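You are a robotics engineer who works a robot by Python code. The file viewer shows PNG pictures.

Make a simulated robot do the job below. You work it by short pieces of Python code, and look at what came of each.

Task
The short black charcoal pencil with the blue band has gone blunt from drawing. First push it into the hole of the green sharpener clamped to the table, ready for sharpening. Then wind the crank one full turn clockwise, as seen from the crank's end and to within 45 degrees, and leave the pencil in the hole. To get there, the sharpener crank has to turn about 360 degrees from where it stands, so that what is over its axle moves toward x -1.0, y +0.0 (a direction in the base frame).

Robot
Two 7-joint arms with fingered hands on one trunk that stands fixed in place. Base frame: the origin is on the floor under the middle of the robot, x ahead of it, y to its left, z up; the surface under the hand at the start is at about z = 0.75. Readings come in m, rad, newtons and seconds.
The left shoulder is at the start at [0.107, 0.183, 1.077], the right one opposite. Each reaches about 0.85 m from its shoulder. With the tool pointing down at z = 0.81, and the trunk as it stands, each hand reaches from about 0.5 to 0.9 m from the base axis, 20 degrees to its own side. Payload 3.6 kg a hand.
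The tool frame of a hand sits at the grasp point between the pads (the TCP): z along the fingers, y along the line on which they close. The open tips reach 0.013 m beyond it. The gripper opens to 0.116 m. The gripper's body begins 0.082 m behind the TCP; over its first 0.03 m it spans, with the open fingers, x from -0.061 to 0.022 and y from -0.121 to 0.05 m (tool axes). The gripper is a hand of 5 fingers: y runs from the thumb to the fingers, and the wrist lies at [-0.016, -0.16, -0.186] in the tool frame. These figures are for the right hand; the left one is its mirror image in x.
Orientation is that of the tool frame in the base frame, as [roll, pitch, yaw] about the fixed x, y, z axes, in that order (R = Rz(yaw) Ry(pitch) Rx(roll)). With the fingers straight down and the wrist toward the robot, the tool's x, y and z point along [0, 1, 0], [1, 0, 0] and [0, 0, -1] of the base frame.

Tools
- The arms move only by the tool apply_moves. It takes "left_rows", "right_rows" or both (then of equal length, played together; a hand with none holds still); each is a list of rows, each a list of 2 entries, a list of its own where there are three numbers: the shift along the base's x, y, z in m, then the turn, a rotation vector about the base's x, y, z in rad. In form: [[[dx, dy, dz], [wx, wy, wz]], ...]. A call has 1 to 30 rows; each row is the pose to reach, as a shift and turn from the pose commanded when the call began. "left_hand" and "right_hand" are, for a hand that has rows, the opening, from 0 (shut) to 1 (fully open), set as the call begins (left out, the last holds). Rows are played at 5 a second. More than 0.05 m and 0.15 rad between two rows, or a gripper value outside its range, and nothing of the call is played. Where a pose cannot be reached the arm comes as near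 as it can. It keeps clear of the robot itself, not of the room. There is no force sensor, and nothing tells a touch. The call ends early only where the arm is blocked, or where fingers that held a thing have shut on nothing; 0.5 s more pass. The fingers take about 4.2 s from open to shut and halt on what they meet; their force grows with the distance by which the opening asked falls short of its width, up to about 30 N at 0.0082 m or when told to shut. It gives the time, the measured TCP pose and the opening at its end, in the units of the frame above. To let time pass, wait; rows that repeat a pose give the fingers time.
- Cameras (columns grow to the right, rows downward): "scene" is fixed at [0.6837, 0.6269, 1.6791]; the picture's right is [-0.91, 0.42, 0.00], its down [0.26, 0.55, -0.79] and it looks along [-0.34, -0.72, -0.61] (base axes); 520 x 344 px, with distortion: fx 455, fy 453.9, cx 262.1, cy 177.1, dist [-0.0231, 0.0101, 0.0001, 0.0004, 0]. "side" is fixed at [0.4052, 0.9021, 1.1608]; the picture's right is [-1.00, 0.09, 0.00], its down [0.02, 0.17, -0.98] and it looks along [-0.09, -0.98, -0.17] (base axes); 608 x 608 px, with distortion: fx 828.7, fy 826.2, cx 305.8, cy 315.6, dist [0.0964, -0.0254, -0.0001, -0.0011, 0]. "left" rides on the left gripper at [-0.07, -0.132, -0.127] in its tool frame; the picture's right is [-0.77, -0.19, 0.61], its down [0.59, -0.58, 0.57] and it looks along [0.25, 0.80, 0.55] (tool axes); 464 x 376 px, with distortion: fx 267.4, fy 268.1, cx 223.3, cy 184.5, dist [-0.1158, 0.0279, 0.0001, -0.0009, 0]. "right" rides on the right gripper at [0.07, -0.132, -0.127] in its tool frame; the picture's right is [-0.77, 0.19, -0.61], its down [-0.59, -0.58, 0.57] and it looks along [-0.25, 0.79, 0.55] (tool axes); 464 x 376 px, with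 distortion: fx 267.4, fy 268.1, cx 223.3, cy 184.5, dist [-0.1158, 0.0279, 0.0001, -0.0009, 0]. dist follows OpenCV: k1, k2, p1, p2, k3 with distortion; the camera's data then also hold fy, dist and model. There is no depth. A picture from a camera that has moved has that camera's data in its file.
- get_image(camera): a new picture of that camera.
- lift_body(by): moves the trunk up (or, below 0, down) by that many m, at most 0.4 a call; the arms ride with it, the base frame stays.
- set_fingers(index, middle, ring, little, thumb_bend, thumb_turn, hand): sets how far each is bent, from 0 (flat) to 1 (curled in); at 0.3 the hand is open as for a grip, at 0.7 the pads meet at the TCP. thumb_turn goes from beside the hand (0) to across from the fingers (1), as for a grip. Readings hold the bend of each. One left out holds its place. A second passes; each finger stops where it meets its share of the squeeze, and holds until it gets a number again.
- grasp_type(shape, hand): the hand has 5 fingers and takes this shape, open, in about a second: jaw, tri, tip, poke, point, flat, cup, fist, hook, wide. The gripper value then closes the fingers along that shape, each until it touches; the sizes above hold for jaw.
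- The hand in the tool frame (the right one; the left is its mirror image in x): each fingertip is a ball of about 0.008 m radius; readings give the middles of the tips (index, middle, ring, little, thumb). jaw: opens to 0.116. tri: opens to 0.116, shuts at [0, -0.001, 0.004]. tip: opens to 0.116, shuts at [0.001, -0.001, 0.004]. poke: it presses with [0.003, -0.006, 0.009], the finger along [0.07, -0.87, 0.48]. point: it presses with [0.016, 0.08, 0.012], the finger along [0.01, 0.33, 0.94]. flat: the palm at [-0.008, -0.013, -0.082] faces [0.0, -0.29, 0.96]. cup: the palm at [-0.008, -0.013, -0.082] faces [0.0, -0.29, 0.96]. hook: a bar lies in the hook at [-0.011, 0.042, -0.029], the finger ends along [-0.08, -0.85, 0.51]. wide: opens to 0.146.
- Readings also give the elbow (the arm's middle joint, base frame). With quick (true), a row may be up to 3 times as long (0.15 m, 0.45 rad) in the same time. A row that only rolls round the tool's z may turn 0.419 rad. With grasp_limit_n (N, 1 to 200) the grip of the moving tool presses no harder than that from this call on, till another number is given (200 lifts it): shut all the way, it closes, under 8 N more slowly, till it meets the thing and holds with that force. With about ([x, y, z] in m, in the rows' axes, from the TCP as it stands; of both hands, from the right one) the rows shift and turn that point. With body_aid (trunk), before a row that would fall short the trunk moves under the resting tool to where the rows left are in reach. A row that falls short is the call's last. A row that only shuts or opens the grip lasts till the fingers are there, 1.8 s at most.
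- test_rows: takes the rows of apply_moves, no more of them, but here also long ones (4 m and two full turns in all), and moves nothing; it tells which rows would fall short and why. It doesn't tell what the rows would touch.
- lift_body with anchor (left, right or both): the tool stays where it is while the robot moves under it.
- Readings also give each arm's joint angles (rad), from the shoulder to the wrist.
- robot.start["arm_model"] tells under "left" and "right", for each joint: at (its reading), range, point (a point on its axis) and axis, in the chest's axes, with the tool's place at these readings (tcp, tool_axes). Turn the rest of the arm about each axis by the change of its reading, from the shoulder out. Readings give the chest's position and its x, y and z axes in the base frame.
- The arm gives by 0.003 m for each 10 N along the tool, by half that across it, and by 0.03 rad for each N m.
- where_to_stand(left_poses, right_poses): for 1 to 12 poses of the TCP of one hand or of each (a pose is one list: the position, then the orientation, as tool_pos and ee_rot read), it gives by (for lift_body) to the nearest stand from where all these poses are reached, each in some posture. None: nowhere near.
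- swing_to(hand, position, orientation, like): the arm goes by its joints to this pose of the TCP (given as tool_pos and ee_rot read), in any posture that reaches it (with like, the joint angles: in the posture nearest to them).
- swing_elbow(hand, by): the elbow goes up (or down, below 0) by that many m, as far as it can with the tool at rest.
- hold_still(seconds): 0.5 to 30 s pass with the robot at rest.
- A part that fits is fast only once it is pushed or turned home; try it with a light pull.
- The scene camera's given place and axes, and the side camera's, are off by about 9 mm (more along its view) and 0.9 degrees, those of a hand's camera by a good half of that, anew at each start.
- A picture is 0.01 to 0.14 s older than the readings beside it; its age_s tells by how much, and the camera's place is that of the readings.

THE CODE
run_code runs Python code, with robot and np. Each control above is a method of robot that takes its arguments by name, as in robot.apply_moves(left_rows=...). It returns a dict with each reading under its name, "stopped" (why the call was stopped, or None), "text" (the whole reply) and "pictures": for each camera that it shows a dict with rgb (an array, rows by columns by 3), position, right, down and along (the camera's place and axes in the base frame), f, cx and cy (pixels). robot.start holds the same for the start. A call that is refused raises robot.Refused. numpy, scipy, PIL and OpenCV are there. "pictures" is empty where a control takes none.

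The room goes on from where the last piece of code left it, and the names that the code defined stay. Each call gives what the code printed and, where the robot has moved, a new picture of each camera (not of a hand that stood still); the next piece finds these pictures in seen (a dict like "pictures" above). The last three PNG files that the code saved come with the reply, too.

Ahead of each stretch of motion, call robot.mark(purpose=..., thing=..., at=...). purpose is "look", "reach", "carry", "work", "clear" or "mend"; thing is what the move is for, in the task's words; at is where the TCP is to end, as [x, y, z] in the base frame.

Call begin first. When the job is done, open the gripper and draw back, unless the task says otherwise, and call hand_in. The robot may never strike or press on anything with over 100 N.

Request:
begin()

```text
The code runs in /workdir/runs/start0.
t: 0.0
left_tool_pos: [0.425, -0.0809, 1.0952]
left_ee_rot: [3.142, -0.002, 1.572]
left_opening: 0.1158
left_shape: jaw
left_bend: [0.3, 0.3, 0.3, 0.3, 0.3, 0.98]
left_fingertips: [[-0.0086, 0.066, 0.0041], [0.01, 0.0661, 0.0042], [0.0281, 0.0655, -0.0001], [0.044, 0.0663, -0.0196], [-0.0001, -0.067, 0.0037]]
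left_joint angles: [2.222, 0.623, -0.96, 2.065, 1.396, -2.011, 1.829]
left_elbow: [0.382, 0.196, 1.2335]
right_tool_pos: [0.4013, -0.4661, 1.0221]
right_ee_rot: [-3.141, 0.001, 1.571]
right_opening: 0.1158
right_shape: jaw
right_bend: [0.3, 0.3, 0.3, 0.3, 0.3, 0.98]
right_fingertips: [[0.0094, 0.0665, 0.0049], [-0.0097, 0.0657, 0.0043], [-0.028, 0.0657, -0.0002], [-0.0435, 0.0663, -0.0199], [-0.0001, -0.0674, 0.0037]]
right_joint angles: [-0.374, 1.312, 1.292, 2.03, 1.581, -1.457, 0.162]
right_elbow: [0.0244, -0.5006, 1.017]
trunk travel left (down, up): [-0.247, 0.516]
chest position: [0.0645, -0.0019, 1.0548]
chest axes: [[0.9762, 0.0001, -0.217], [0.0, 1.0, 0.0004], [0.217, -0.0004, 0.9762]]
at 0 s; pictures: scene, right, left, side
```

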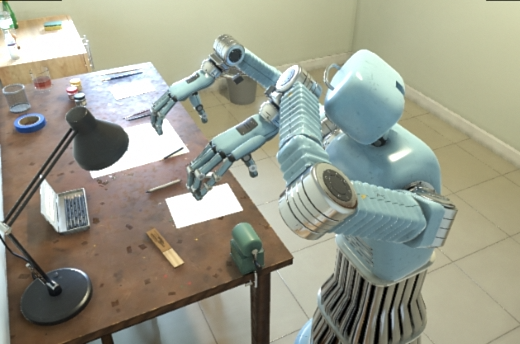

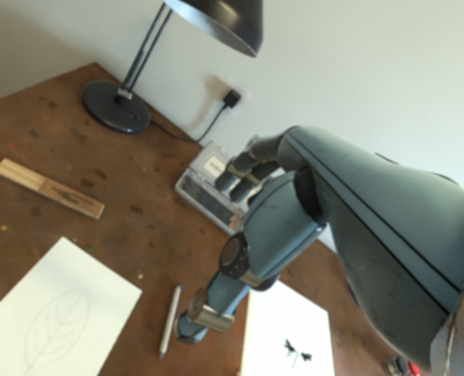

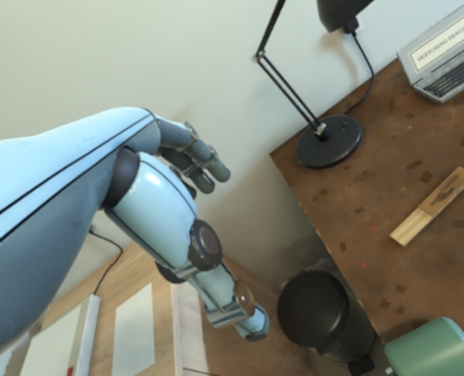

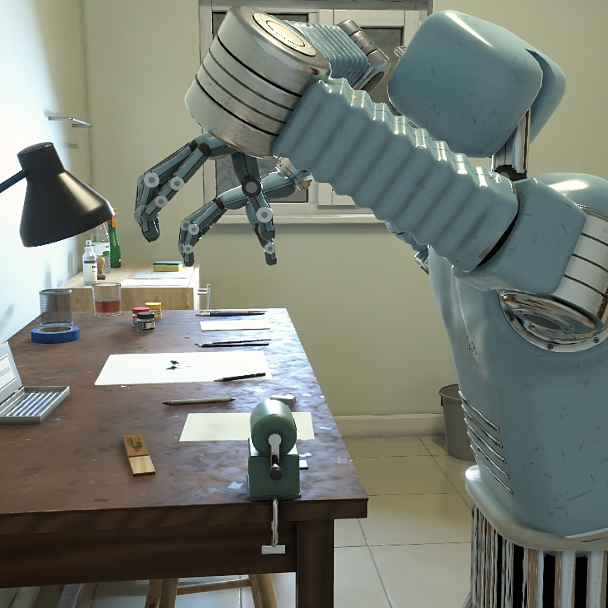

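```python
from PIL import Image
import cv2, json
S=robot.start
print(S.keys())
print(S['arm_model'])
P=S['pictures']
for k,v in P.items():
    print(k,{a:(b if a!='rgb' else b.shape) for a,b in v.items()})
def crop(p,box,scale,name):
    im=Image.fromarray(p['rgb'] if isinstance(p,dict) else p).crop(box)
    im=im.resize((im.width*scale,im.height*scale),Image.LANCZOS); im.save(name)
crop(P['side'],(150,290,370,570),4,'a.png')
crop(P['scene'],(80,60,300,300),4,'b.png')
```

```text
dict_keys(['stopped', 'text', 't', 'left_tool_pos', 'left_ee_rot', 'left_opening', 'left_shape', 'left_bend', 'left_fingertips', 'left_joint angles', 'left_elbow', 'right_tool_pos', 'right_ee_rot', 'right_opening', 'right_shape', 'right_bend', 'right_fingertips', 'right_joint angles', 'right_elbow', 'trunk travel left (down, up)', 'chest position', 'chest axes', 'pictures', 'arm_model'])
{'left': {'at': [2.22268, 0.62221, -0.95993, 2.0656, 1.39661, -2.0101, 1.82841], 'range': [[-1.15192, 2.96706], [-0.40143, 2.56563], [-2.56563, 2.56563], [0.03491, 2.51327], [-2.86234, 2.86234], [-2.00713, 2.00713], [-3.00197, 3.00197]], 'point': [[0.0197, 0.125, 0.0], [0.0357, 0.1835, 0.0309], [0.1062, 0.1959, 0.0911], [0.2667, 0.198, 0.242], [0.2396, 0.1079, 0.2643], [0.145, -0.0636, 0.2659], [0.1929, -0.0636, 0.2388]], 'axis': [[0.0, -0.9555, -0.2951], [-0.6069, -0.2346, 0.7594], [-0.7539, -0.1327, -0.6435], [0.6415, -0.3602, -0.6773], [0.4829, 0.8757, -0.0084], [-0.4759, 0.2544, -0.8419], [-0.8706, -0.0008, 0.4919]], 'slides': [False, False, False, False, False, False, False], 'tcp': [0.3418, -0.0796, 0.1188], 'tool_axes': [[-0.001, 1.0, 0.0], [0.9762, 0.0009, 0.217], [0.217, 0.0002, -0.9762]]}, 'right': {'at': [-0.3735, 1.31196, 1.29224, 2.02929, 1.58057, -1.45648, 0.16249], 'range': [[-1.15192, 2.96706],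 [-0.40143, 2.56563], [-2.56563, 2.56563], [0.03491, 2.51327], [-2.86234, 2.86234], [-2.00713, 2.00713], [-3.00197, 3.00197]], 'point': [[0.0197, -0.1242, 0.0001], [0.0123, -0.1918, 0.0015], [-0.0058, -0.2813, -0.0192], [-0.0319, -0.4985, -0.0447], [0.0238, -0.5125, 0.0331], [0.1377, -0.4809, 0.1893], [0.1856, -0.4809, 0.1622]], 'axis': [[-0.0002, -0.9552, 0.2959], [-0.9312, 0.108, 0.3482], [-0.1935, -0.9559, -0.2208], [-0.8103, 0.0288, 0.5853], [0.5816, 0.1611, 0.7973], [0.0792, -0.9867, 0.1416], [0.8706, -0.0007, -0.4919]], 'slides': [False, False, False, False, False, False, False], 'tcp': [0.3344, -0.4649, 0.0421], 'tool_axes': [[0.0003, 1.0, -0.0009], [0.9762, -0.0001, 0.217], [0.217, -0.0009, -0.9762]]}}
scene {'position': array([0.6837, 0.6269, 1.6791]), 'right': array([-0.9054,  0.4246,  0.    ]), 'down': array([ 0.2578,  0.5498, -0.7945]), 'along': array([-0.3374, -0.7193, -0.6072]), 'f': 455.0, 'cx': 262.1, 'cy': 177.1, 'fy': 453.9, 'dist': array([-0.0231,  0.0101,  0.0001,  0.0004,  0.    ]), 'model': 'radial', 'age_s': 0.046, 'rgb': (344, 520, 3)}
right {'position': array([ 0.2704, -0.3964,  1.1497]), 'right': array([ 0.186 , -0.7693,  0.6113]), 'down': array([-0.5774, -0.5889, -0.5655]), 'along': array([ 0.795 , -0.2478, -0.5537]), 'f': 267.4, 'cx': 223.3, 'cy': 184.5, 'fy': 268.1, 'dist': array([-1.158e-01,  2.790e-02,  1.000e-04, -9.000e-04,  0.000e+00]), 'model': 'radial', 'age_s': 0.045, 'rgb': (376, 464, 3)}
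left {'position': array([ 0.2946, -0.1494,  1.222 ]), 'right': array([-0.1861, -0.7689, -0.6117]), 'down': array([-0.5785,  0.589 , -0.5643]), 'along': array([ 0.7942,  0.2489, -0.5544]), 'f': 267.4, 'cx': 223.3, 'cy': 184.5, 'fy': 268.1, 'dist': array([-1.158e-01,  2.790e-02,  1.000e-04, -9.000e-04,  0.000e+00]), 'model': 'radial', 'age_s': 0.032, 'rgb': (376, 464, 3)}
side {'position': array([0.4052, 0.9021, 1.1608]), 'right': array([-0.9962,  0.0872,  0.    ]), 'down': array([ 0.0151,  0.1726, -0.9849]), 'along': array([-0.0858, -0.9811, -0.1733]), 'f': 828.7, 'cx': 305.8, 'cy': 315.6, 'fy': 826.2, 'dist': array([ 0.0964, -0.0254, -0.0001, -0.0011,  0.    ]), 'model': 'radial', 'age_s': 0.039, 'rgb': (608, 608, 3)}
at 0 s; pictures: a.png, b.png
```

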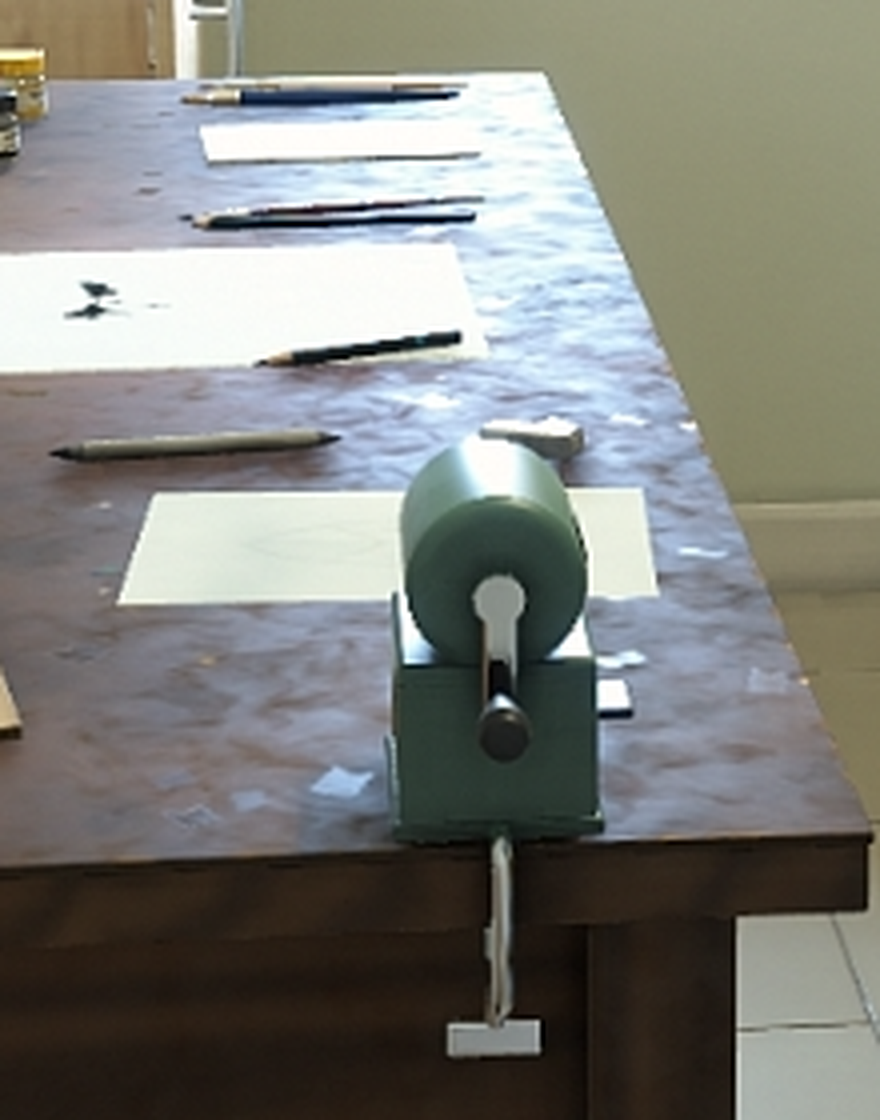

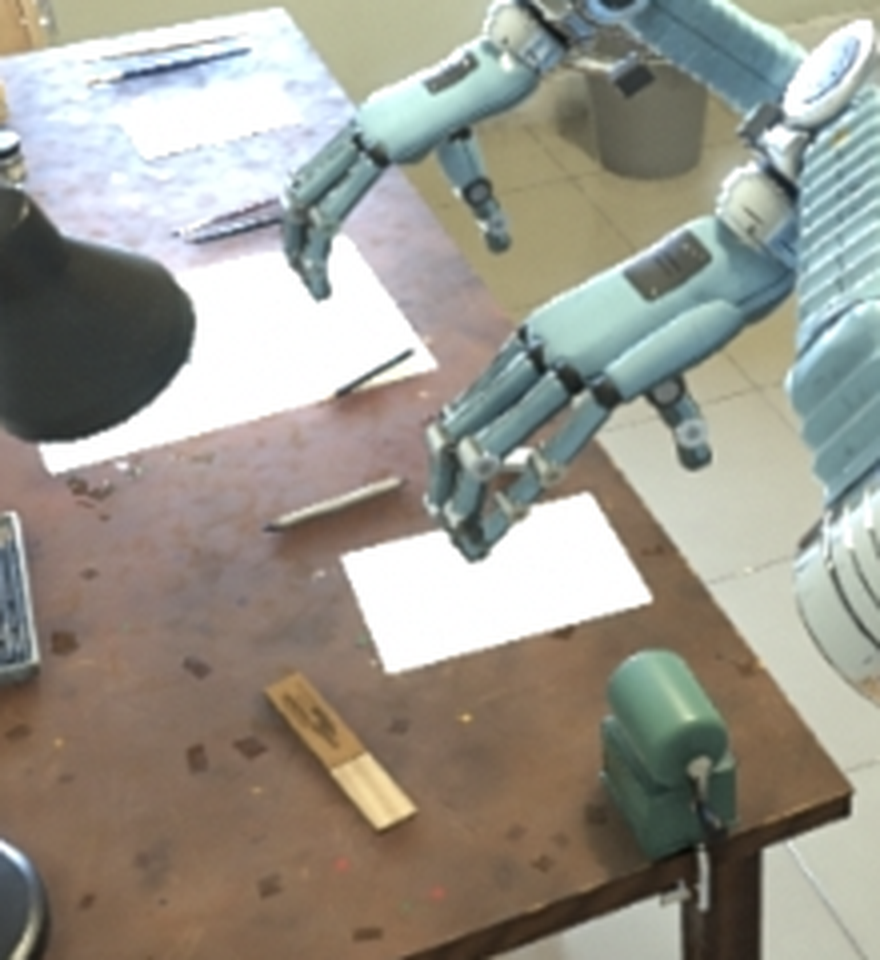

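```python
from scipy.spatial.transform import Rotation as Rot
def K(p): return np.array([[p['f'],0,p['cx']],[0,p['fy'],p['cy']],[0,0,1.]])
def Rc(p): return np.array([p['right'],p['down'],p['along']])
def ray(p,uv):
    n=cv2.undistortPoints(np.array([[uv]],float),K(p),np.array(p['dist'],float))[0,0]
    d=Rc(p).T@np.array([n[0],n[1],1.]); return np.array(p['position']),d/np.linalg.norm(d)
def proj(p,X):
    X=np.atleast_2d(X).astype(float); c=(X-np.array(p['position']))@Rc(p).T
    return cv2.projectPoints(c,np.zeros(3),np.zeros(3),K(p),np.array(p['dist'],float))[0][:,0]
def onz(p,uv,z):
    o,d=ray(p,uv); return o+d*(z-o[2])/d[2]
def tri(*obs):
    A=np.zeros((3,3));b=np.zeros(3)
    for p,uv in obs:
        o,d=ray(p,uv);M=np.eye(3)-np.outer(d,d);A+=M;b+=M@o
    X=np.linalg.solve(A,b)
    return X,[np.round(proj(p,X)[0]-np.array(uv),1) for p,uv in obs]
def avg(cam,n=8):
    ps=[robot.get_image(camera=cam)['pictures'][cam] for i in range(n)]
    p=dict(ps[-1]); p['rgb']=np.mean([q['rgb'].astype(float) for q in ps],0).round().astype(np.uint8); return p
def gcrop(p,box,scale,name,step=10,pts=None,gamma=1.0):
    from PIL import ImageDraw
    a=p['rgb']
    if gamma!=1: a=(255*(a/255.)**gamma).astype(np.uint8)
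    im=Image.fromarray(a).crop(box)
    im=im.resize((im.width*scale,im.height*scale),Image.BICUBIC)
    d=ImageDraw.Draw(im)
    for u in range((box[0]//step+1)*step,box[2],step):
        x=(u-box[0]+.5)*scale; d.line([(x,0),(x,8)],fill=(255,255,0)); d.text((x+2,8),str(u),fill=(255,0,0))
    for v in range((box[1]//step+1)*step,box[3],step):
        y=(v-box[1]+.5)*scale; d.line([(0,y),(8,y)],fill=(255,255,0)); d.text((10,y-5),str(v),fill=(255,0,0))
    if pts is not None:
        for (u,v) in pts:
            x=(u-box[0]+.5)*scale;y=(v-box[1]+.5)*scale
            d.ellipse([x-2,y-2,x+2,y+2],fill=(255,0,255))
    im.save(name)
A0={c:avg(c) for c in ['scene','side','left','right']}
gcrop(A0['side'],(200,355,290,410),10,'a.png',gamma=0.7)
gcrop(A0['side'],(230,390,320,510),8,'b.png',gamma=0.7)
gcrop(A0['scene'],(215,210,300,300),10,'c.png',gamma=0.8)
```

```text
at 0 s; pictures: a.png, b.png, c.png
```

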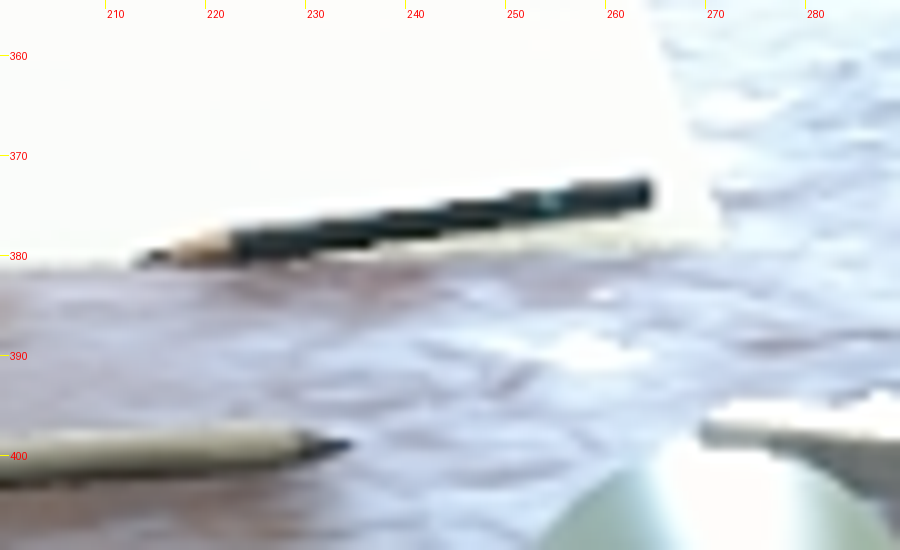

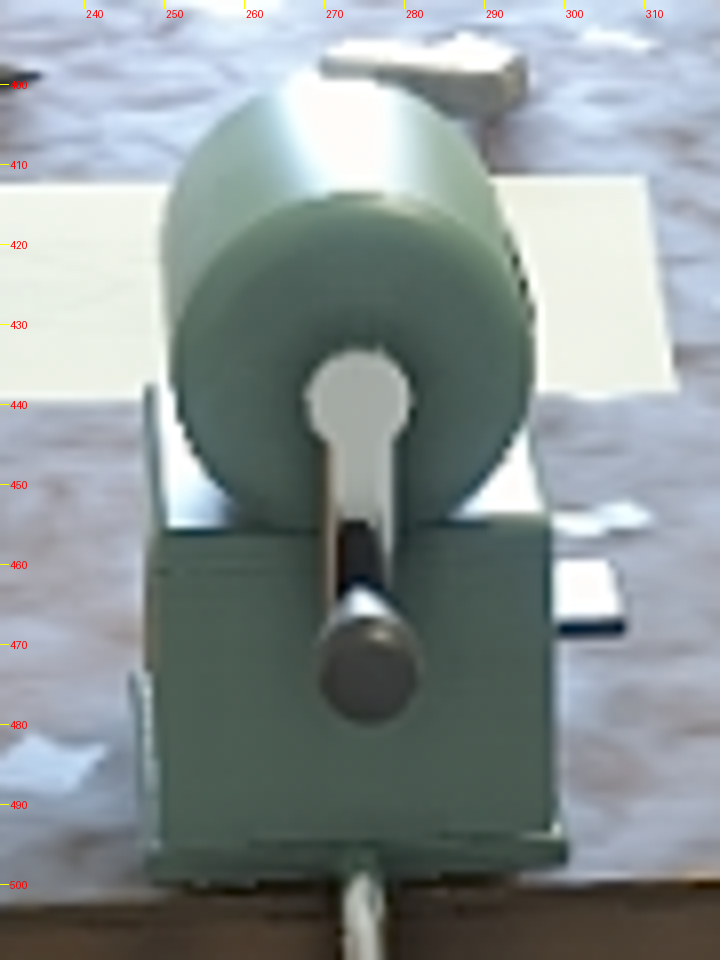

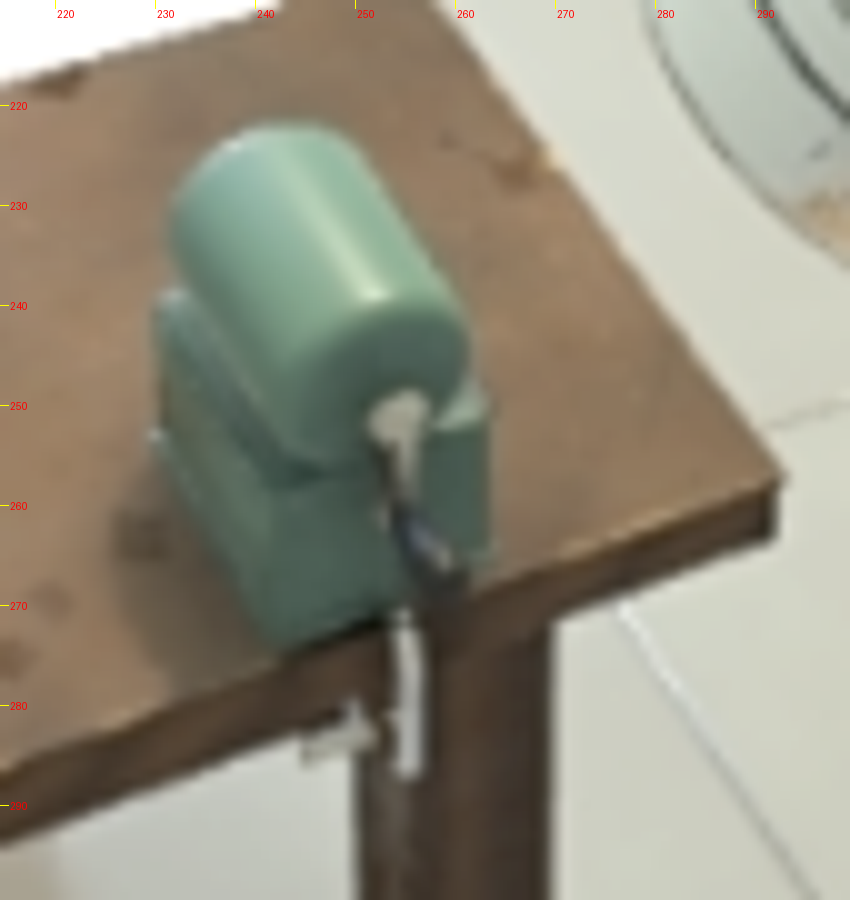

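```python
gcrop(A0['scene'],(80,105,260,285),6,'a.png')
gcrop(A0['right'],(0,140,340,376),4,'b.png',step=20)
gcrop(A0['left'],(260,120,464,376),4,'c.png',step=20)
```

```text
at 0 s; pictures: a.png, b.png, c.png
```

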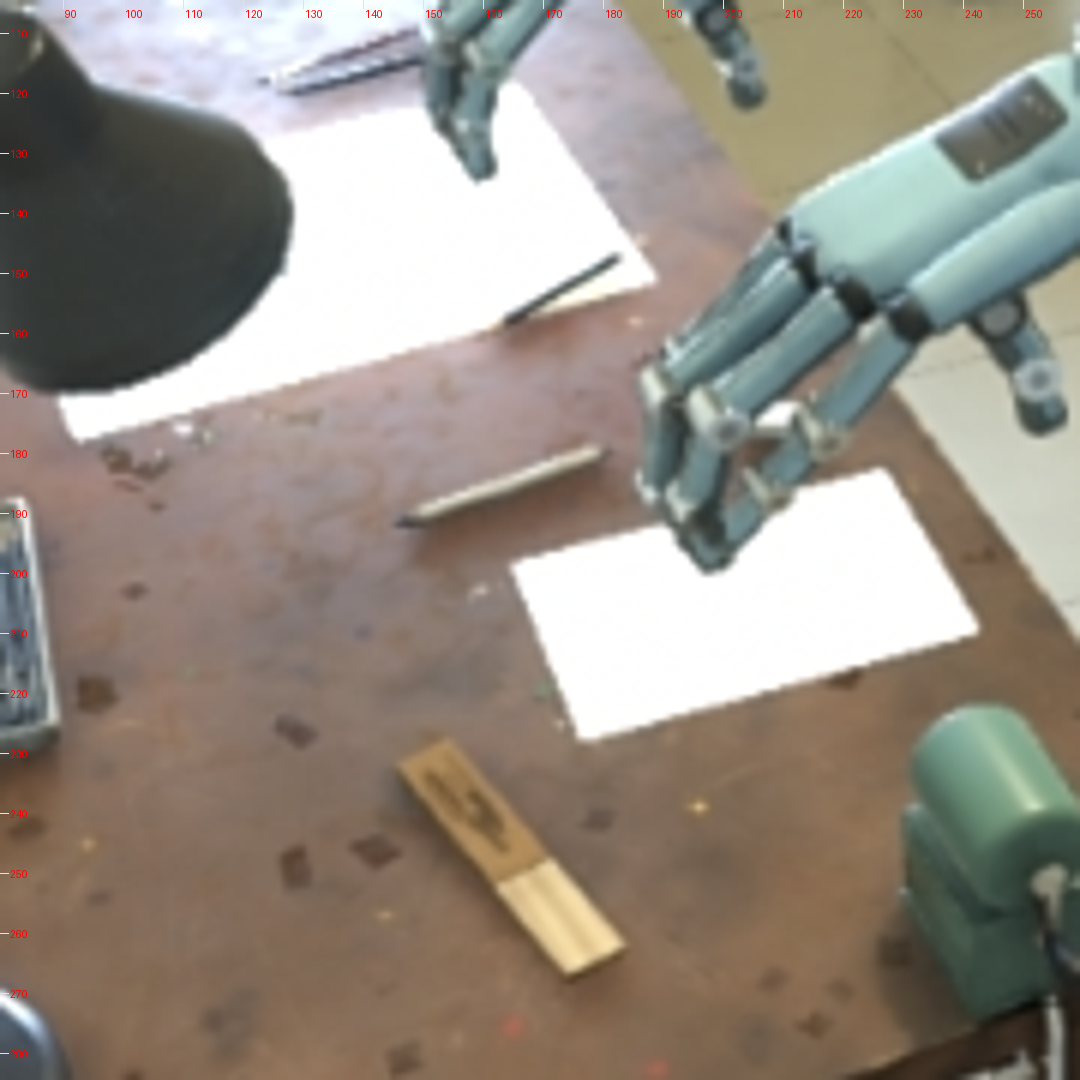

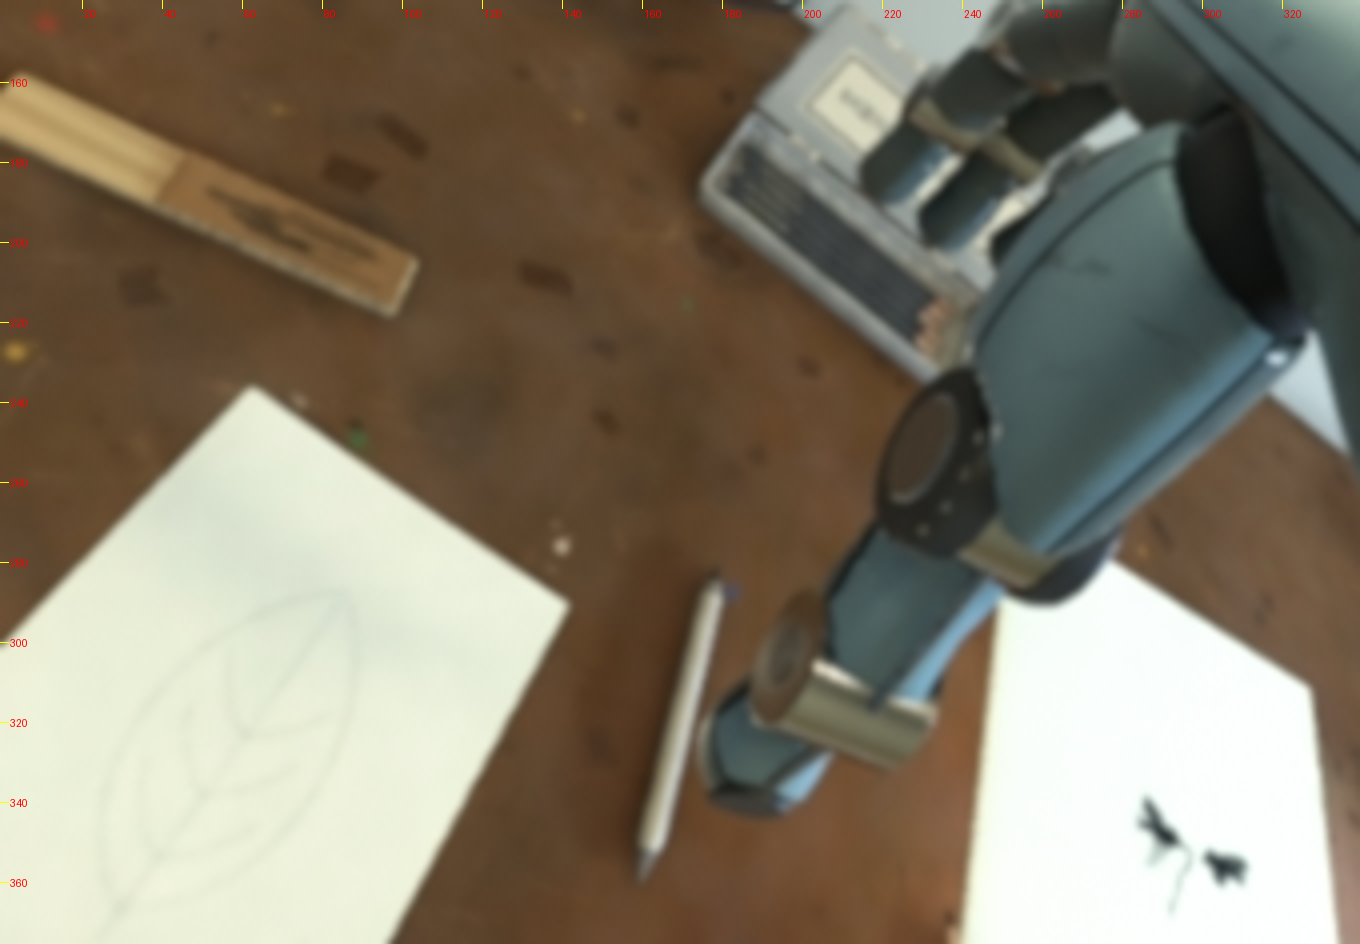

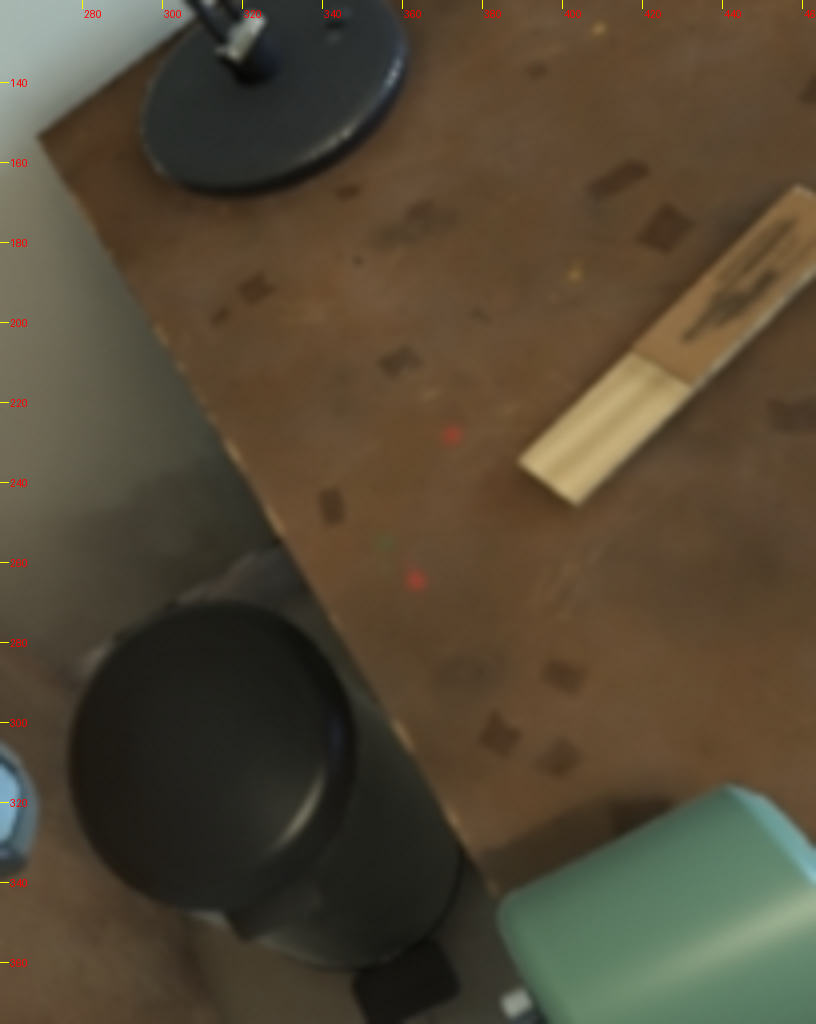

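```python
gcrop(A0['side'],(85,300,380,530),4,'a.png')
def T(r,h):
    return np.array(r[h+'_tool_pos']),Rot.from_euler('xyz',r[h+'_ee_rot']).as_matrix()
def tips(r,h):
    p,R=T(r,h); return p+np.array(r[h+'_fingertips'])@R.T
tp=np.vstack([tips(S,'left'),tips(S,'right')])
gcrop(A0['side'],(120,160,300,280),6,'b.png',pts=proj(A0['side'],tp))
gcrop(A0['scene'],(140,90,280,210),7,'c.png',pts=proj(A0['scene'],tp))
print(proj(A0['side'],tp),proj(A0['scene'],tp))
```

```text
[[159.35485675 229.72960066]
 [157.90534916 230.92538521]
 [156.93182449 228.23465235]
 [154.31328642 211.53138837]
 [273.0334337  229.39844871]
 [194.71116352 259.20249903]
 [195.69779031 257.60508832]
 [196.0943301  253.78087101]
 [195.81840595 241.21856041]
 [276.6354182  257.17717631]] [[199.18685095 188.56970515]
 [202.12703595 193.79145998]
 [205.23179403 197.24203902]
 [206.81124515 194.39810667]
 [259.43530573 174.13133468]
 [166.25029006 131.74808531]
 [164.64052537 128.23597623]
 [162.6817542  123.80062087]
 [160.08325055 115.24643176]
 [210.76144193 119.33132277]]
at 0 s; pictures: a.png, b.png, c.png
```

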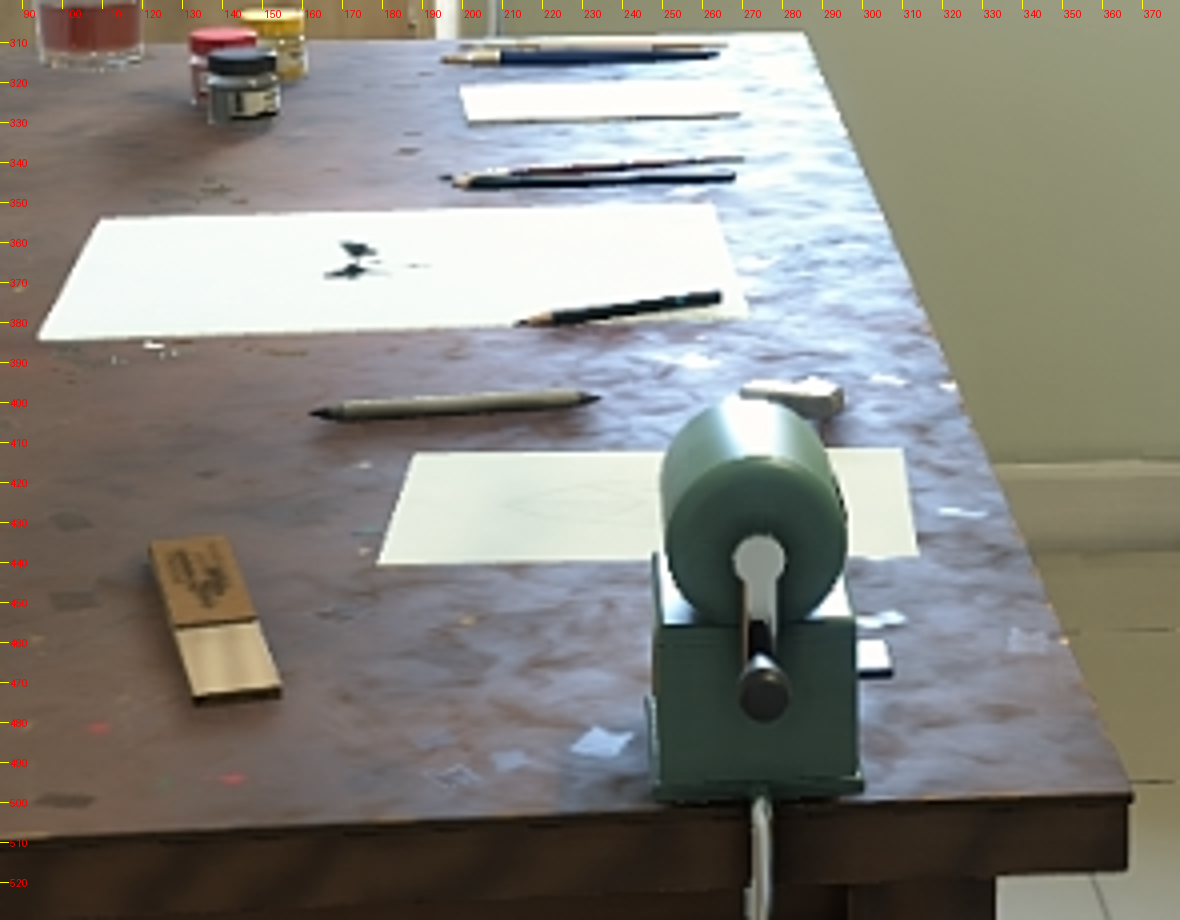

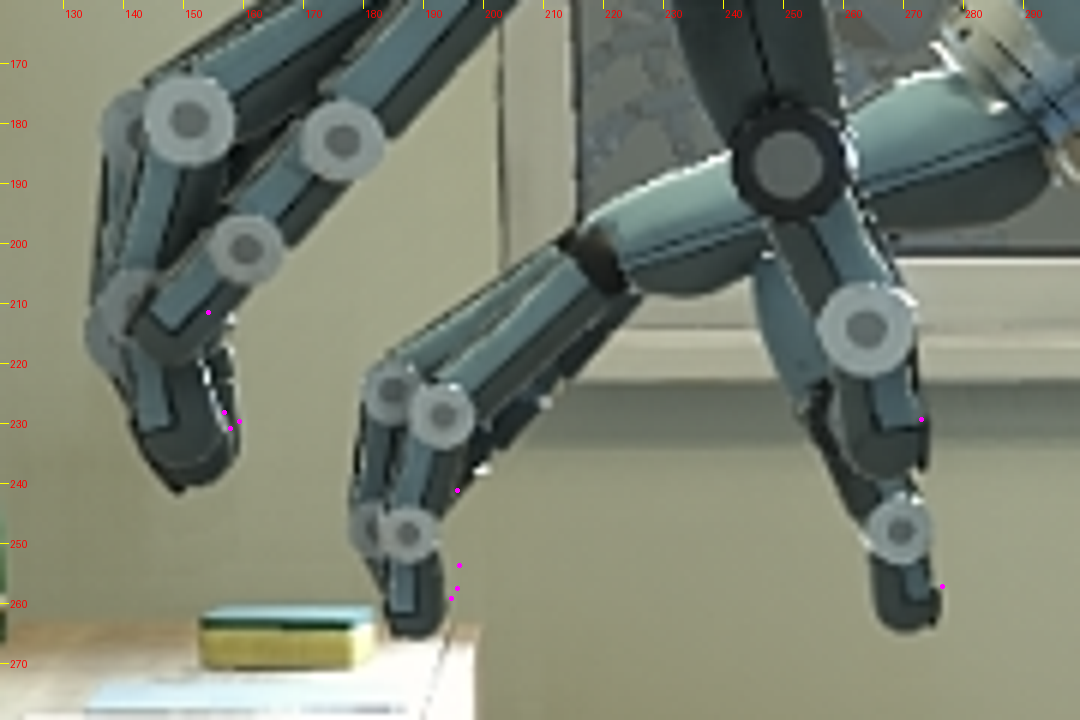

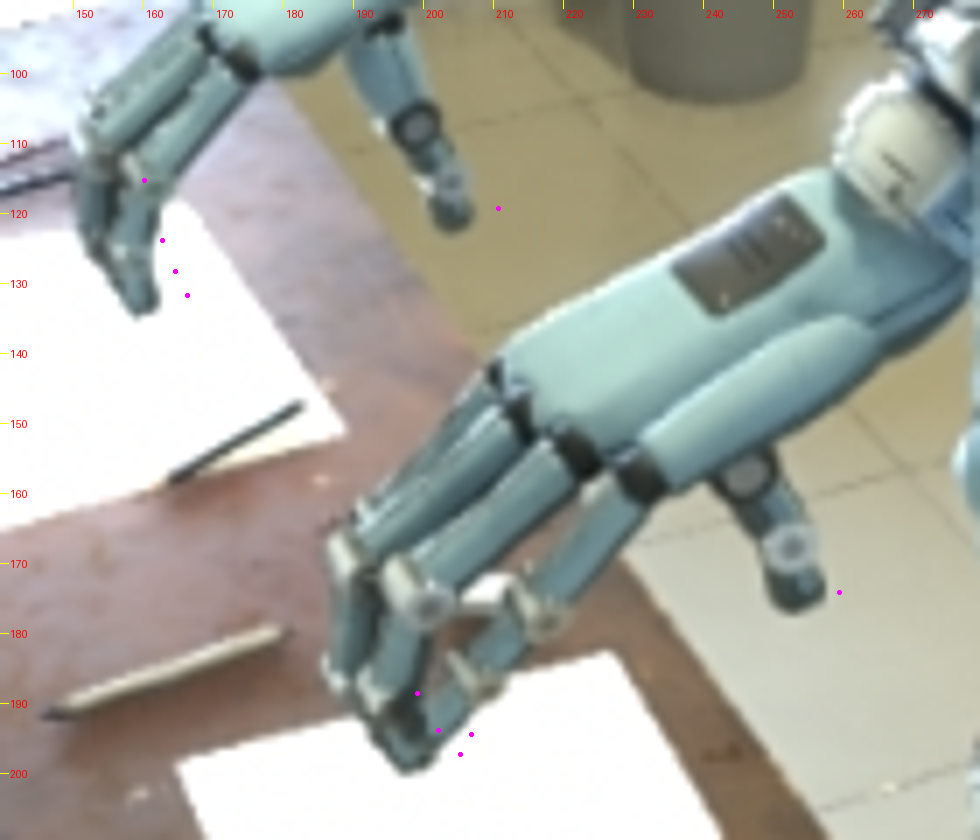

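```python
from scipy.optimize import least_squares
OBS=[]  # (cam, pic, name, uv, sigma)
KN={}
def add(cam,pic,box,scale,d,s=0.6):
    for n,(x,y) in d.items():
        OBS.append((cam,pic,n,np.array([x/scale+box[0]-.5,y/scale+box[1]-.5]),s))
add('scene',A0['scene'],(80,105),6,dict(sp1=(510,566),sp2=(582,742),sp3=(981,630),sp4=(884,466),bp1=(78,441),bp2=(657,280),bp3=(520,83),st1=(395,524),st2=(610,452),sb1=(397,768),sb2=(446,738),sb3=(626,946),sb4=(569,976),r1=(513,1025),r2=(657,1069),y1=(699,807),y2=(385,915),y3=(88,844),w1=(481,590),g1=(542,689),d1=(296,867),d2=(375,851),d3=(296,731),d4=(598,819),d5=(134,591),d6=(404,1057),d7=(813,1024),d8=(773,979),d9=(838,988),Pend=(619,257)))
add('scene',A0['scene'],(80,105),6,dict(Ptip=(490,331)),2)
add('right',A0['right'],(0,140),4,dict(sp1=(570,604),sp2=(252,385),st1=(720,568),st2=(640,884),sb1=(418,260),sb2=(394,312),sb4=(20,70),r1=(46,22),y1=(15,351),y2=(279,109),y3=(577,115),w1=(561,546),g1=(358,438),d1=(402,135),d2=(351,174),d3=(545,276),d4=(141,286),d5=(809,367),bp4=(1311,688)))
add('left',A0['left'],(260,120),4,dict(sb1=(799,184),sb3=(577,505),sb4=(518,461),r1=(452,435),r2=(416,580),y2=(575,273),y3=(599,29),d1=(619,178),d2=(666,228),d6=(399,361),d7=(499,733),d8=(563,676),d9=(558,757)))
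add('side',A0['side'],(85,300),4,dict(sp1=(414,452),sp2=(377,564),sp3=(919,555),sp4=(903,448),bp1=(37,340),bp2=(748,316),bp3=(712,204),bp4=(101,218),st1=(308,414),st2=(603,398),sb1=(149,541),sb2=(227,536),sb3=(281,686),sb4=(193,694),r1=(98,728),r2=(233,778),y1=(467,621),w1=(365,465),d7=(452,776),d9=(510,760),tc=(1133,793)))
add('scene',A0['scene'],(215,210),10,dict(tc=(787,476),Hub=(400,416),Knob=(447,582),B1=(277,487),B2=(489,417)))
add('side',A0['side'],(230,390),8,dict(Hub=(358,399),Knob=(368,674),B1=(165,530),B2=(551,516)))
add('side',A0['side'],(200,355),10,dict(Pend=(652,192),Ptip=(135,262)))
add('side',A0['side'],(120,160),6,dict(LT0=(880,432),RT0=(906,598),RI0=(412,605),LL0=(178,322)),1.2)
add('scene',A0['scene'],(140,90),7,dict(LT0=(795,586),RT0=(450,213),RI0=(138,296)),1.0)
KN.update(LT0=tp[4],LL0=tp[3],RT0=tp[9],RI0=tp[5])
CAMS=['scene','side','left','right']
OFF={c:np.zeros(6) for c in CAMS}
def corr(cam,p,o=None):
    o=OFF[cam] if o is None else o
    R=Rc(p); U,_,Vt=np.linalg.svd(R); R=U@Vt
    q=dict(p); R2=Rot.from_rotvec(o[3:]).as_matrix()@R
    q['position']=np.array(p['position'])+R.T@o[:3]; q['right'],q['down'],q['along']=R2; return q
def isflat(n): return n[:2] in('sp','bp','tc') or (n[0] in 'rywgd' and n[1:].isdigit())
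def BA(verbose=True):
    global PT,ZT
    names=sorted({o[2] for o in OBS if o[2] not in KN})
    names=[n for n in names if sum(o[2]==n for o in OBS)>1]
    X0=[tri(*[(corr(o[0],o[1]),o[3]) for o in OBS if o[2]==n])[0] for n in names]
    x0=np.concatenate([np.concatenate([OFF[c] for c in CAMS]),[0.75],np.ravel(X0)])
    groups={}
    for o in OBS:
        if o[2] in names or o[2] in KN: groups.setdefault((o[0],id(o[1])),[]).append(o)
    def f(x,rep=False):
        off={c:x[6*i:6*i+6] for i,c in enumerate(CAMS)}; zt=x[24]; pt=dict(zip(names,x[25:].reshape(-1,3))); pt.update(KN)
        r=[]
        for (c,_),os_ in groups.items():
            e=proj(corr(c,os_[0][1],off[c]),np.array([pt[o[2]] for o in os_]))-np.array([o[3] for o in os_])
            if rep: print(c,'rms',np.sqrt((e**2).mean()).round(2),[(o[2],ee.round(1)) for o,ee in zip(os_,e) if np.abs(ee).max()>1.2])
            r+=list((e/np.array([o[4] for o in os_])[:,None]).ravel())
        for c in CAMS:
            k=1 if c in('scene','side') else .55
            r+=list(off[c]/(k*np.array([.005,.005,.008,.009,.009,.009])))
        r+=[(pt[n][2]-zt)/0.0005 for n in names if isflat(n)]+[(zt-.75)/.01]
        return np.array(r)
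    s=least_squares(f,x0,loss='soft_l1',f_scale=2,x_scale=0.01)
    for i,c in enumerate(CAMS): OFF[c]=s.x[6*i:6*i+6]
    ZT=s.x[24]; PT=dict(zip(names,s.x[25:].reshape(-1,3)))
    sd=np.sqrt(np.diag(np.linalg.inv(s.jac.T@s.jac)))
    if verbose:
        f(s.x,True); print('ZT',ZT,sd[24]); print({c:OFF[c].round(4) for c in CAMS})
        for i,n in enumerate(names):
            if not(n[0] in 'rywgd' and n[1:].isdigit()): print(n,PT[n].round(4),sd[25+3*i:28+3*i].round(4))
np.set_printoptions(suppress=True,precision=4,linewidth=150)
BA()
```

```text
scene rms 0.4 [('Ptip', array([-2. ,  1.7]))]
right rms 0.12 []
left rms 0.17 []
side rms 0.29 [('LT0', array([ 1.3, -0.1])), ('LL0', array([-1.2,  0.3]))]
ZT 0.7483377897109015 0.001910007107884446
{'scene': array([ 0.0001,  0.0031, -0.0084, -0.0006, -0.0145, -0.011 ]), 'side': array([-0.0019, -0.0028,  0.0044, -0.    , -0.0084, -0.0006]), 'left': array([0.0009, 0.0024, 0.0026, 0.0092, 0.0031, 0.0014]), 'right': array([ 0.002 ,  0.    , -0.0043, -0.001 , -0.0011,  0.0006])}
B1 [ 0.3802 -0.1077  0.8063] [0.0013 0.0035 0.0022]
B2 [ 0.3196 -0.1054  0.8071] [0.0014 0.0035 0.0022]
Hub [ 0.3505 -0.0953  0.8309] [0.0013 0.0034 0.0021]
Knob [ 0.3507 -0.0676  0.7964] [0.0014 0.0034 0.0023]
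Pend [ 0.3325 -0.751   0.7519] [0.002  0.0078 0.0031]
Ptip [ 0.4362 -0.7001  0.7531] [0.0019 0.0207 0.0058]
bp1 [ 0.666  -0.7113  0.7484] [0.0022 0.0052 0.002 ]
bp2 [ 0.3198 -0.7222  0.7484] [0.002  0.0052 0.002 ]
bp3 [ 0.326  -0.9899  0.7483] [0.0024 0.007  0.002 ]
bp4 [ 0.6731 -0.9878  0.7483] [0.0028 0.0069 0.002 ]
sb1 [ 0.5717 -0.3708  0.7541] [0.0015 0.0026 0.0021]
sb2 [ 0.5433 -0.3765  0.7536] [0.0015 0.0026 0.0021]
sb3 [ 0.5081 -0.211   0.7522] [0.0014 0.0023 0.0021]
sb4 [ 0.5374 -0.2046  0.7532] [0.0014 0.0023 0.002 ]
sp1 [ 0.4765 -0.4997  0.7484] [0.0014 0.003  0.002 ]
sp2 [ 0.4843 -0.3517  0.7484] [0.0014 0.0025 0.0019]
sp3 [ 0.2741 -0.3408  0.7484] [0.0017 0.0033 0.002 ]
sp4 [ 0.2656 -0.4887  0.7483] [0.0018 0.004  0.002 ]
st1 [ 0.5247 -0.5538  0.7519] [0.0016 0.0033 0.0022]
st2 [ 0.3951 -0.5665  0.7515] [0.0015 0.0033 0.0023]
tc [ 0.2311 -0.099   0.7483] [0.0018 0.0028 0.002 ]
at 0 s; pictures: none, as the robot has not moved
```

```python
C0={c:corr(c,A0[c]) for c in CAMS}
def px(box,s,xy): return (xy[0]/s+box[0]-.5,xy[1]/s+box[1]-.5)
for n,xy in dict(end=(652,192),tip=(135,262),cone=(232,246),band=(548,203)).items():
    print(n,onz(C0['side'],px((200,355),10,xy),0.7525))
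print(onz(C0['scene'],px((80,105),6,(619,257)),.7525),onz(C0['scene'],px((80,105),6,(506,322)),.7525))
def circ(c,r,n=24): return np.array([[c[0]+r*np.cos(a),c[1],c[2]+r*np.sin(a)] for a in np.linspace(0,2*np.pi,n,endpoint=False)])
mod=np.vstack([circ([.3502,-.108,.831],.0275),circ([.3502,-.192,.831],.0275),circ([.3502,-.0953,.831],.008,8),circ([.3505,-.0676,.7964],.0075,8)])
gcrop(C0['side'],(230,390,320,510),8,'a.png',gamma=0.7,pts=proj(C0['side'],mod))
gcrop(C0['scene'],(215,210,300,300),10,'b.png',gamma=0.7,pts=proj(C0['scene'],mod))
gcrop(C0['left'],(350,290,464,376),8,'c.png',gamma=0.7,pts=proj(C0['left'],mod))
```

```text
end [ 0.3325 -0.749   0.7525]
tip [ 0.4364 -0.7018  0.7525]
cone [ 0.4175 -0.7127  0.7525]
band [ 0.3539 -0.7418  0.7525]
[ 0.3332 -0.7498  0.7525] [ 0.4156 -0.7126  0.7525]
at 0 s; pictures: a.png, b.png, c.png
```

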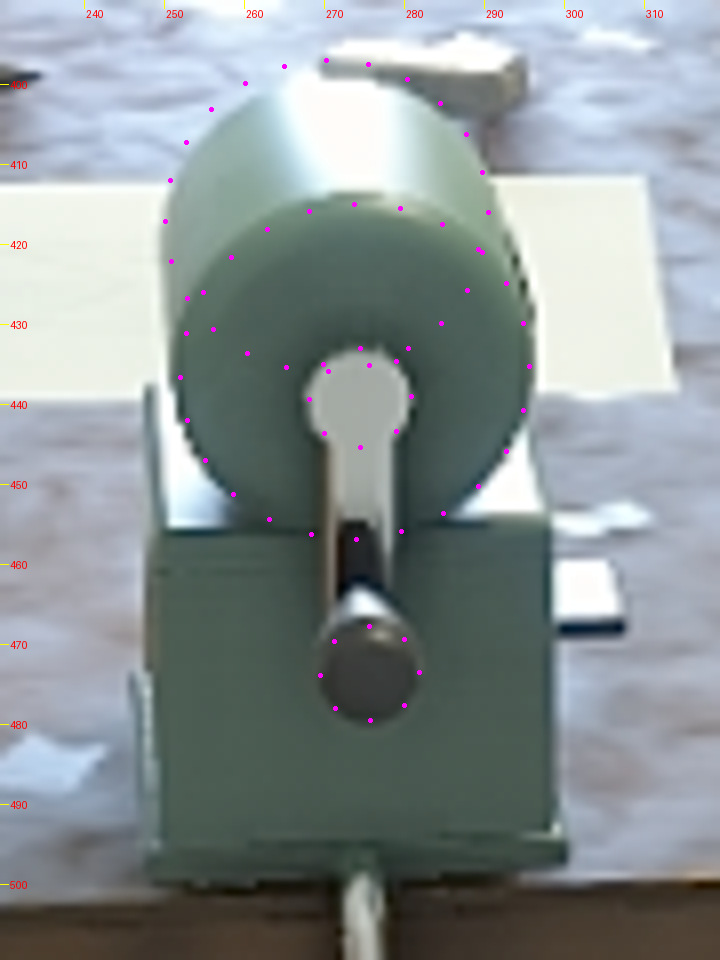

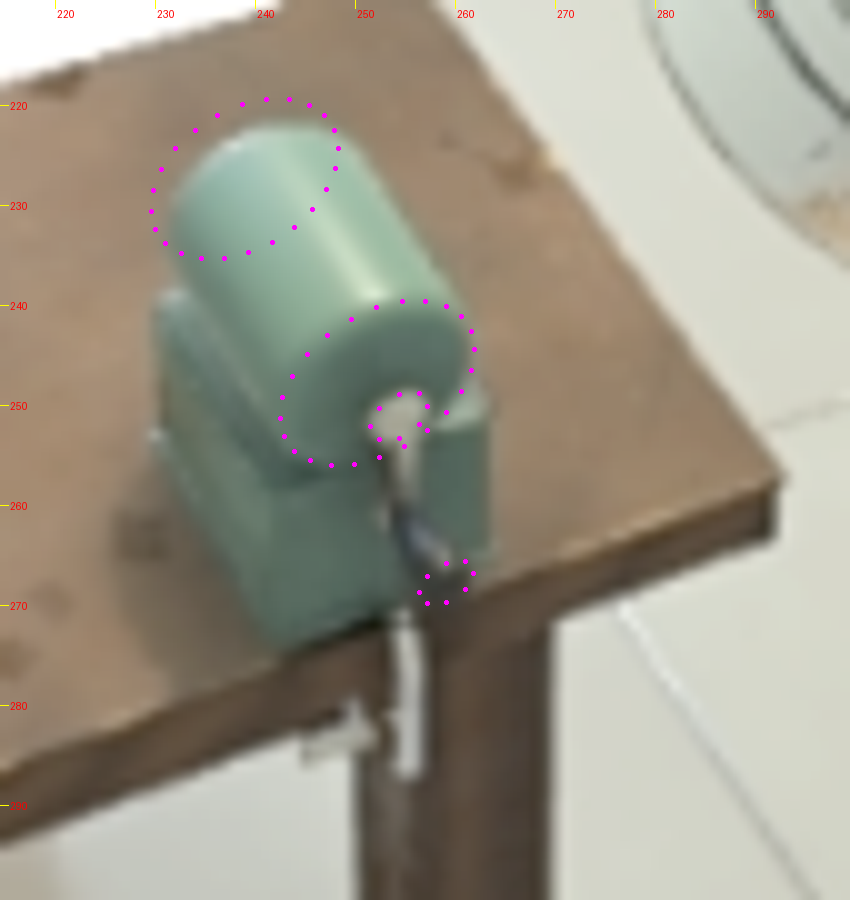

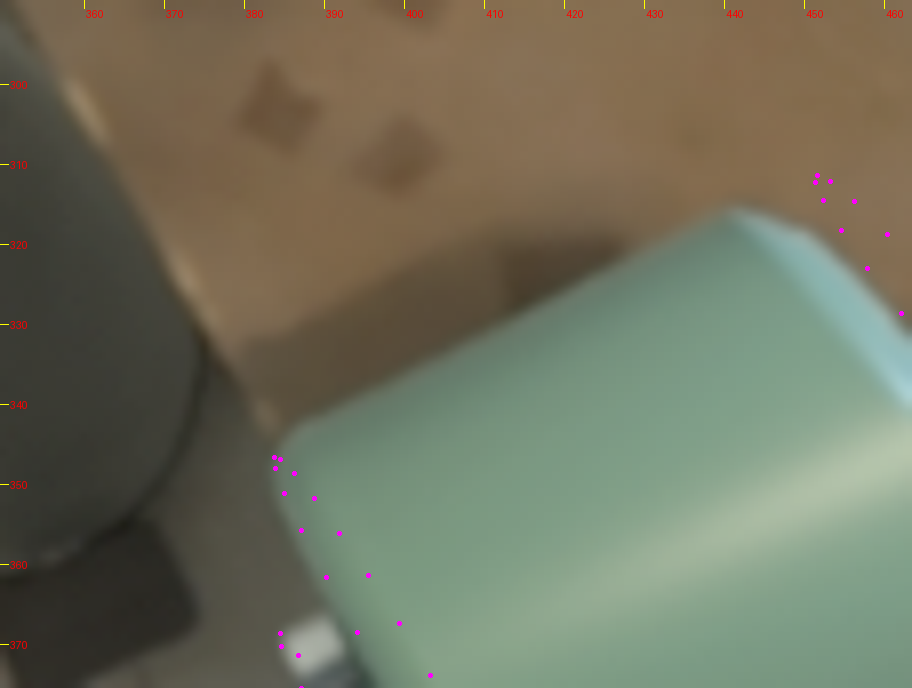

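```python
def Rz(a): return Rot.from_euler('z',a,degrees=True).as_matrix()
def Ry(a): return Rot.from_euler('y',a,degrees=True).as_matrix()
def Rx(a): return Rot.from_euler('x',a,degrees=True).as_matrix()
R0=np.array([[0,1,0],[1,0,0],[0,0,-1.]])
def pose(p,R): return [float(v) for v in p]+[float(v) for v in Rot.from_matrix(R).as_euler('xyz')]
Pend=np.array([.3328,-.7495,.7525]);Ptip=np.array([.4360,-.7033,.7525]);u=(Ptip-Pend)/np.linalg.norm(Ptip-Pend)
ang=np.degrees(np.arctan2(u[1],u[0]));print(ang,np.linalg.norm(Ptip-Pend))
Rg=Rz(ang-90)@R0; pg=Pend+.026*u; pg[2]=.762
def wts(**k):
    try:
        r=robot.where_to_stand(**k); return r['text']
    except robot.Refused as e: return 'REF '+str(e)
print('grasp',wts(right_poses=[pose(pg,Rg)]))
for t in [-20,0,15,30,45,60]:
    R=Ry(t)@R0
    print(t,'wrist',np.array([.35,-.23,.838])+R@np.array([-.016,-.16,-.186]),wts(right_poses=[pose([.35,-.32,.838],R),pose([.35,-.215,.838],R)]))
    print('   with grasp',wts(right_poses=[pose(pg,Rg),pose([.35,-.32,.838],R),pose([.35,-.215,.838],R)]))
RL=np.array([[0,0,-1.],[1,0,0],[0,-1,0]]).T
def cpts(y=-.074,n=6): return [[.35+.035*np.sin(a),y,.831-.035*np.cos(a)] for a in np.linspace(0,2*np.pi,n,endpoint=False)]
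for t in [0,30,60,90,120]:
    R=Ry(t)@RL
    print('L',t,np.array([.35,-.074,.831])+R@np.array([.016,-.16,-.186]),wts(left_poses=[pose(p,R) for p in cpts()]))
for t in [0,30,45]:
    R=Ry(t)@R0
    print('Ldown',t,wts(left_poses=[pose(p,R) for p in cpts()]))
```

```text
24.116841455468805 0.11306935924466896
grasp by: 0.0
-20 wrist [ 0.136  -0.246   0.9581] by: 0.2
   with grasp by: 0.2
0 wrist [ 0.19  -0.246  1.024] by: 0.2
   with grasp by: 0.2
15 wrist [ 0.2436 -0.246   1.0591] by: 0.2
   with grasp by: 0.2
30 wrist [ 0.3044 -0.246   1.0791] by: 0.1
   with grasp by: -0.2
45 wrist [ 0.3684 -0.246   1.0827] by: 0.0
   with grasp by: 0.0
60 wrist [ 0.4311 -0.246   1.0696] by: 0.0
   with grasp by: 0.0
solution.py:74: UserWarning: Gimbal lock detected. Setting third angle to zero since it is not possible to uniquely determine all angles.
L 0 [0.19  0.112 0.815] by: 0.0
L 30 [0.2034 0.112  0.8971] by: 0.1
L 60 [0.2561 0.112  0.9616] by: 0.1
L 90 [0.334 0.112 0.991] by: 0.1
L 120 [0.4161 0.112  0.9776] by: 0.0
Ldown 0 by: 0.1
Ldown 30 by: 0.0
Ldown 45 by: 0.0
at 0 s; pictures: scene, side
```

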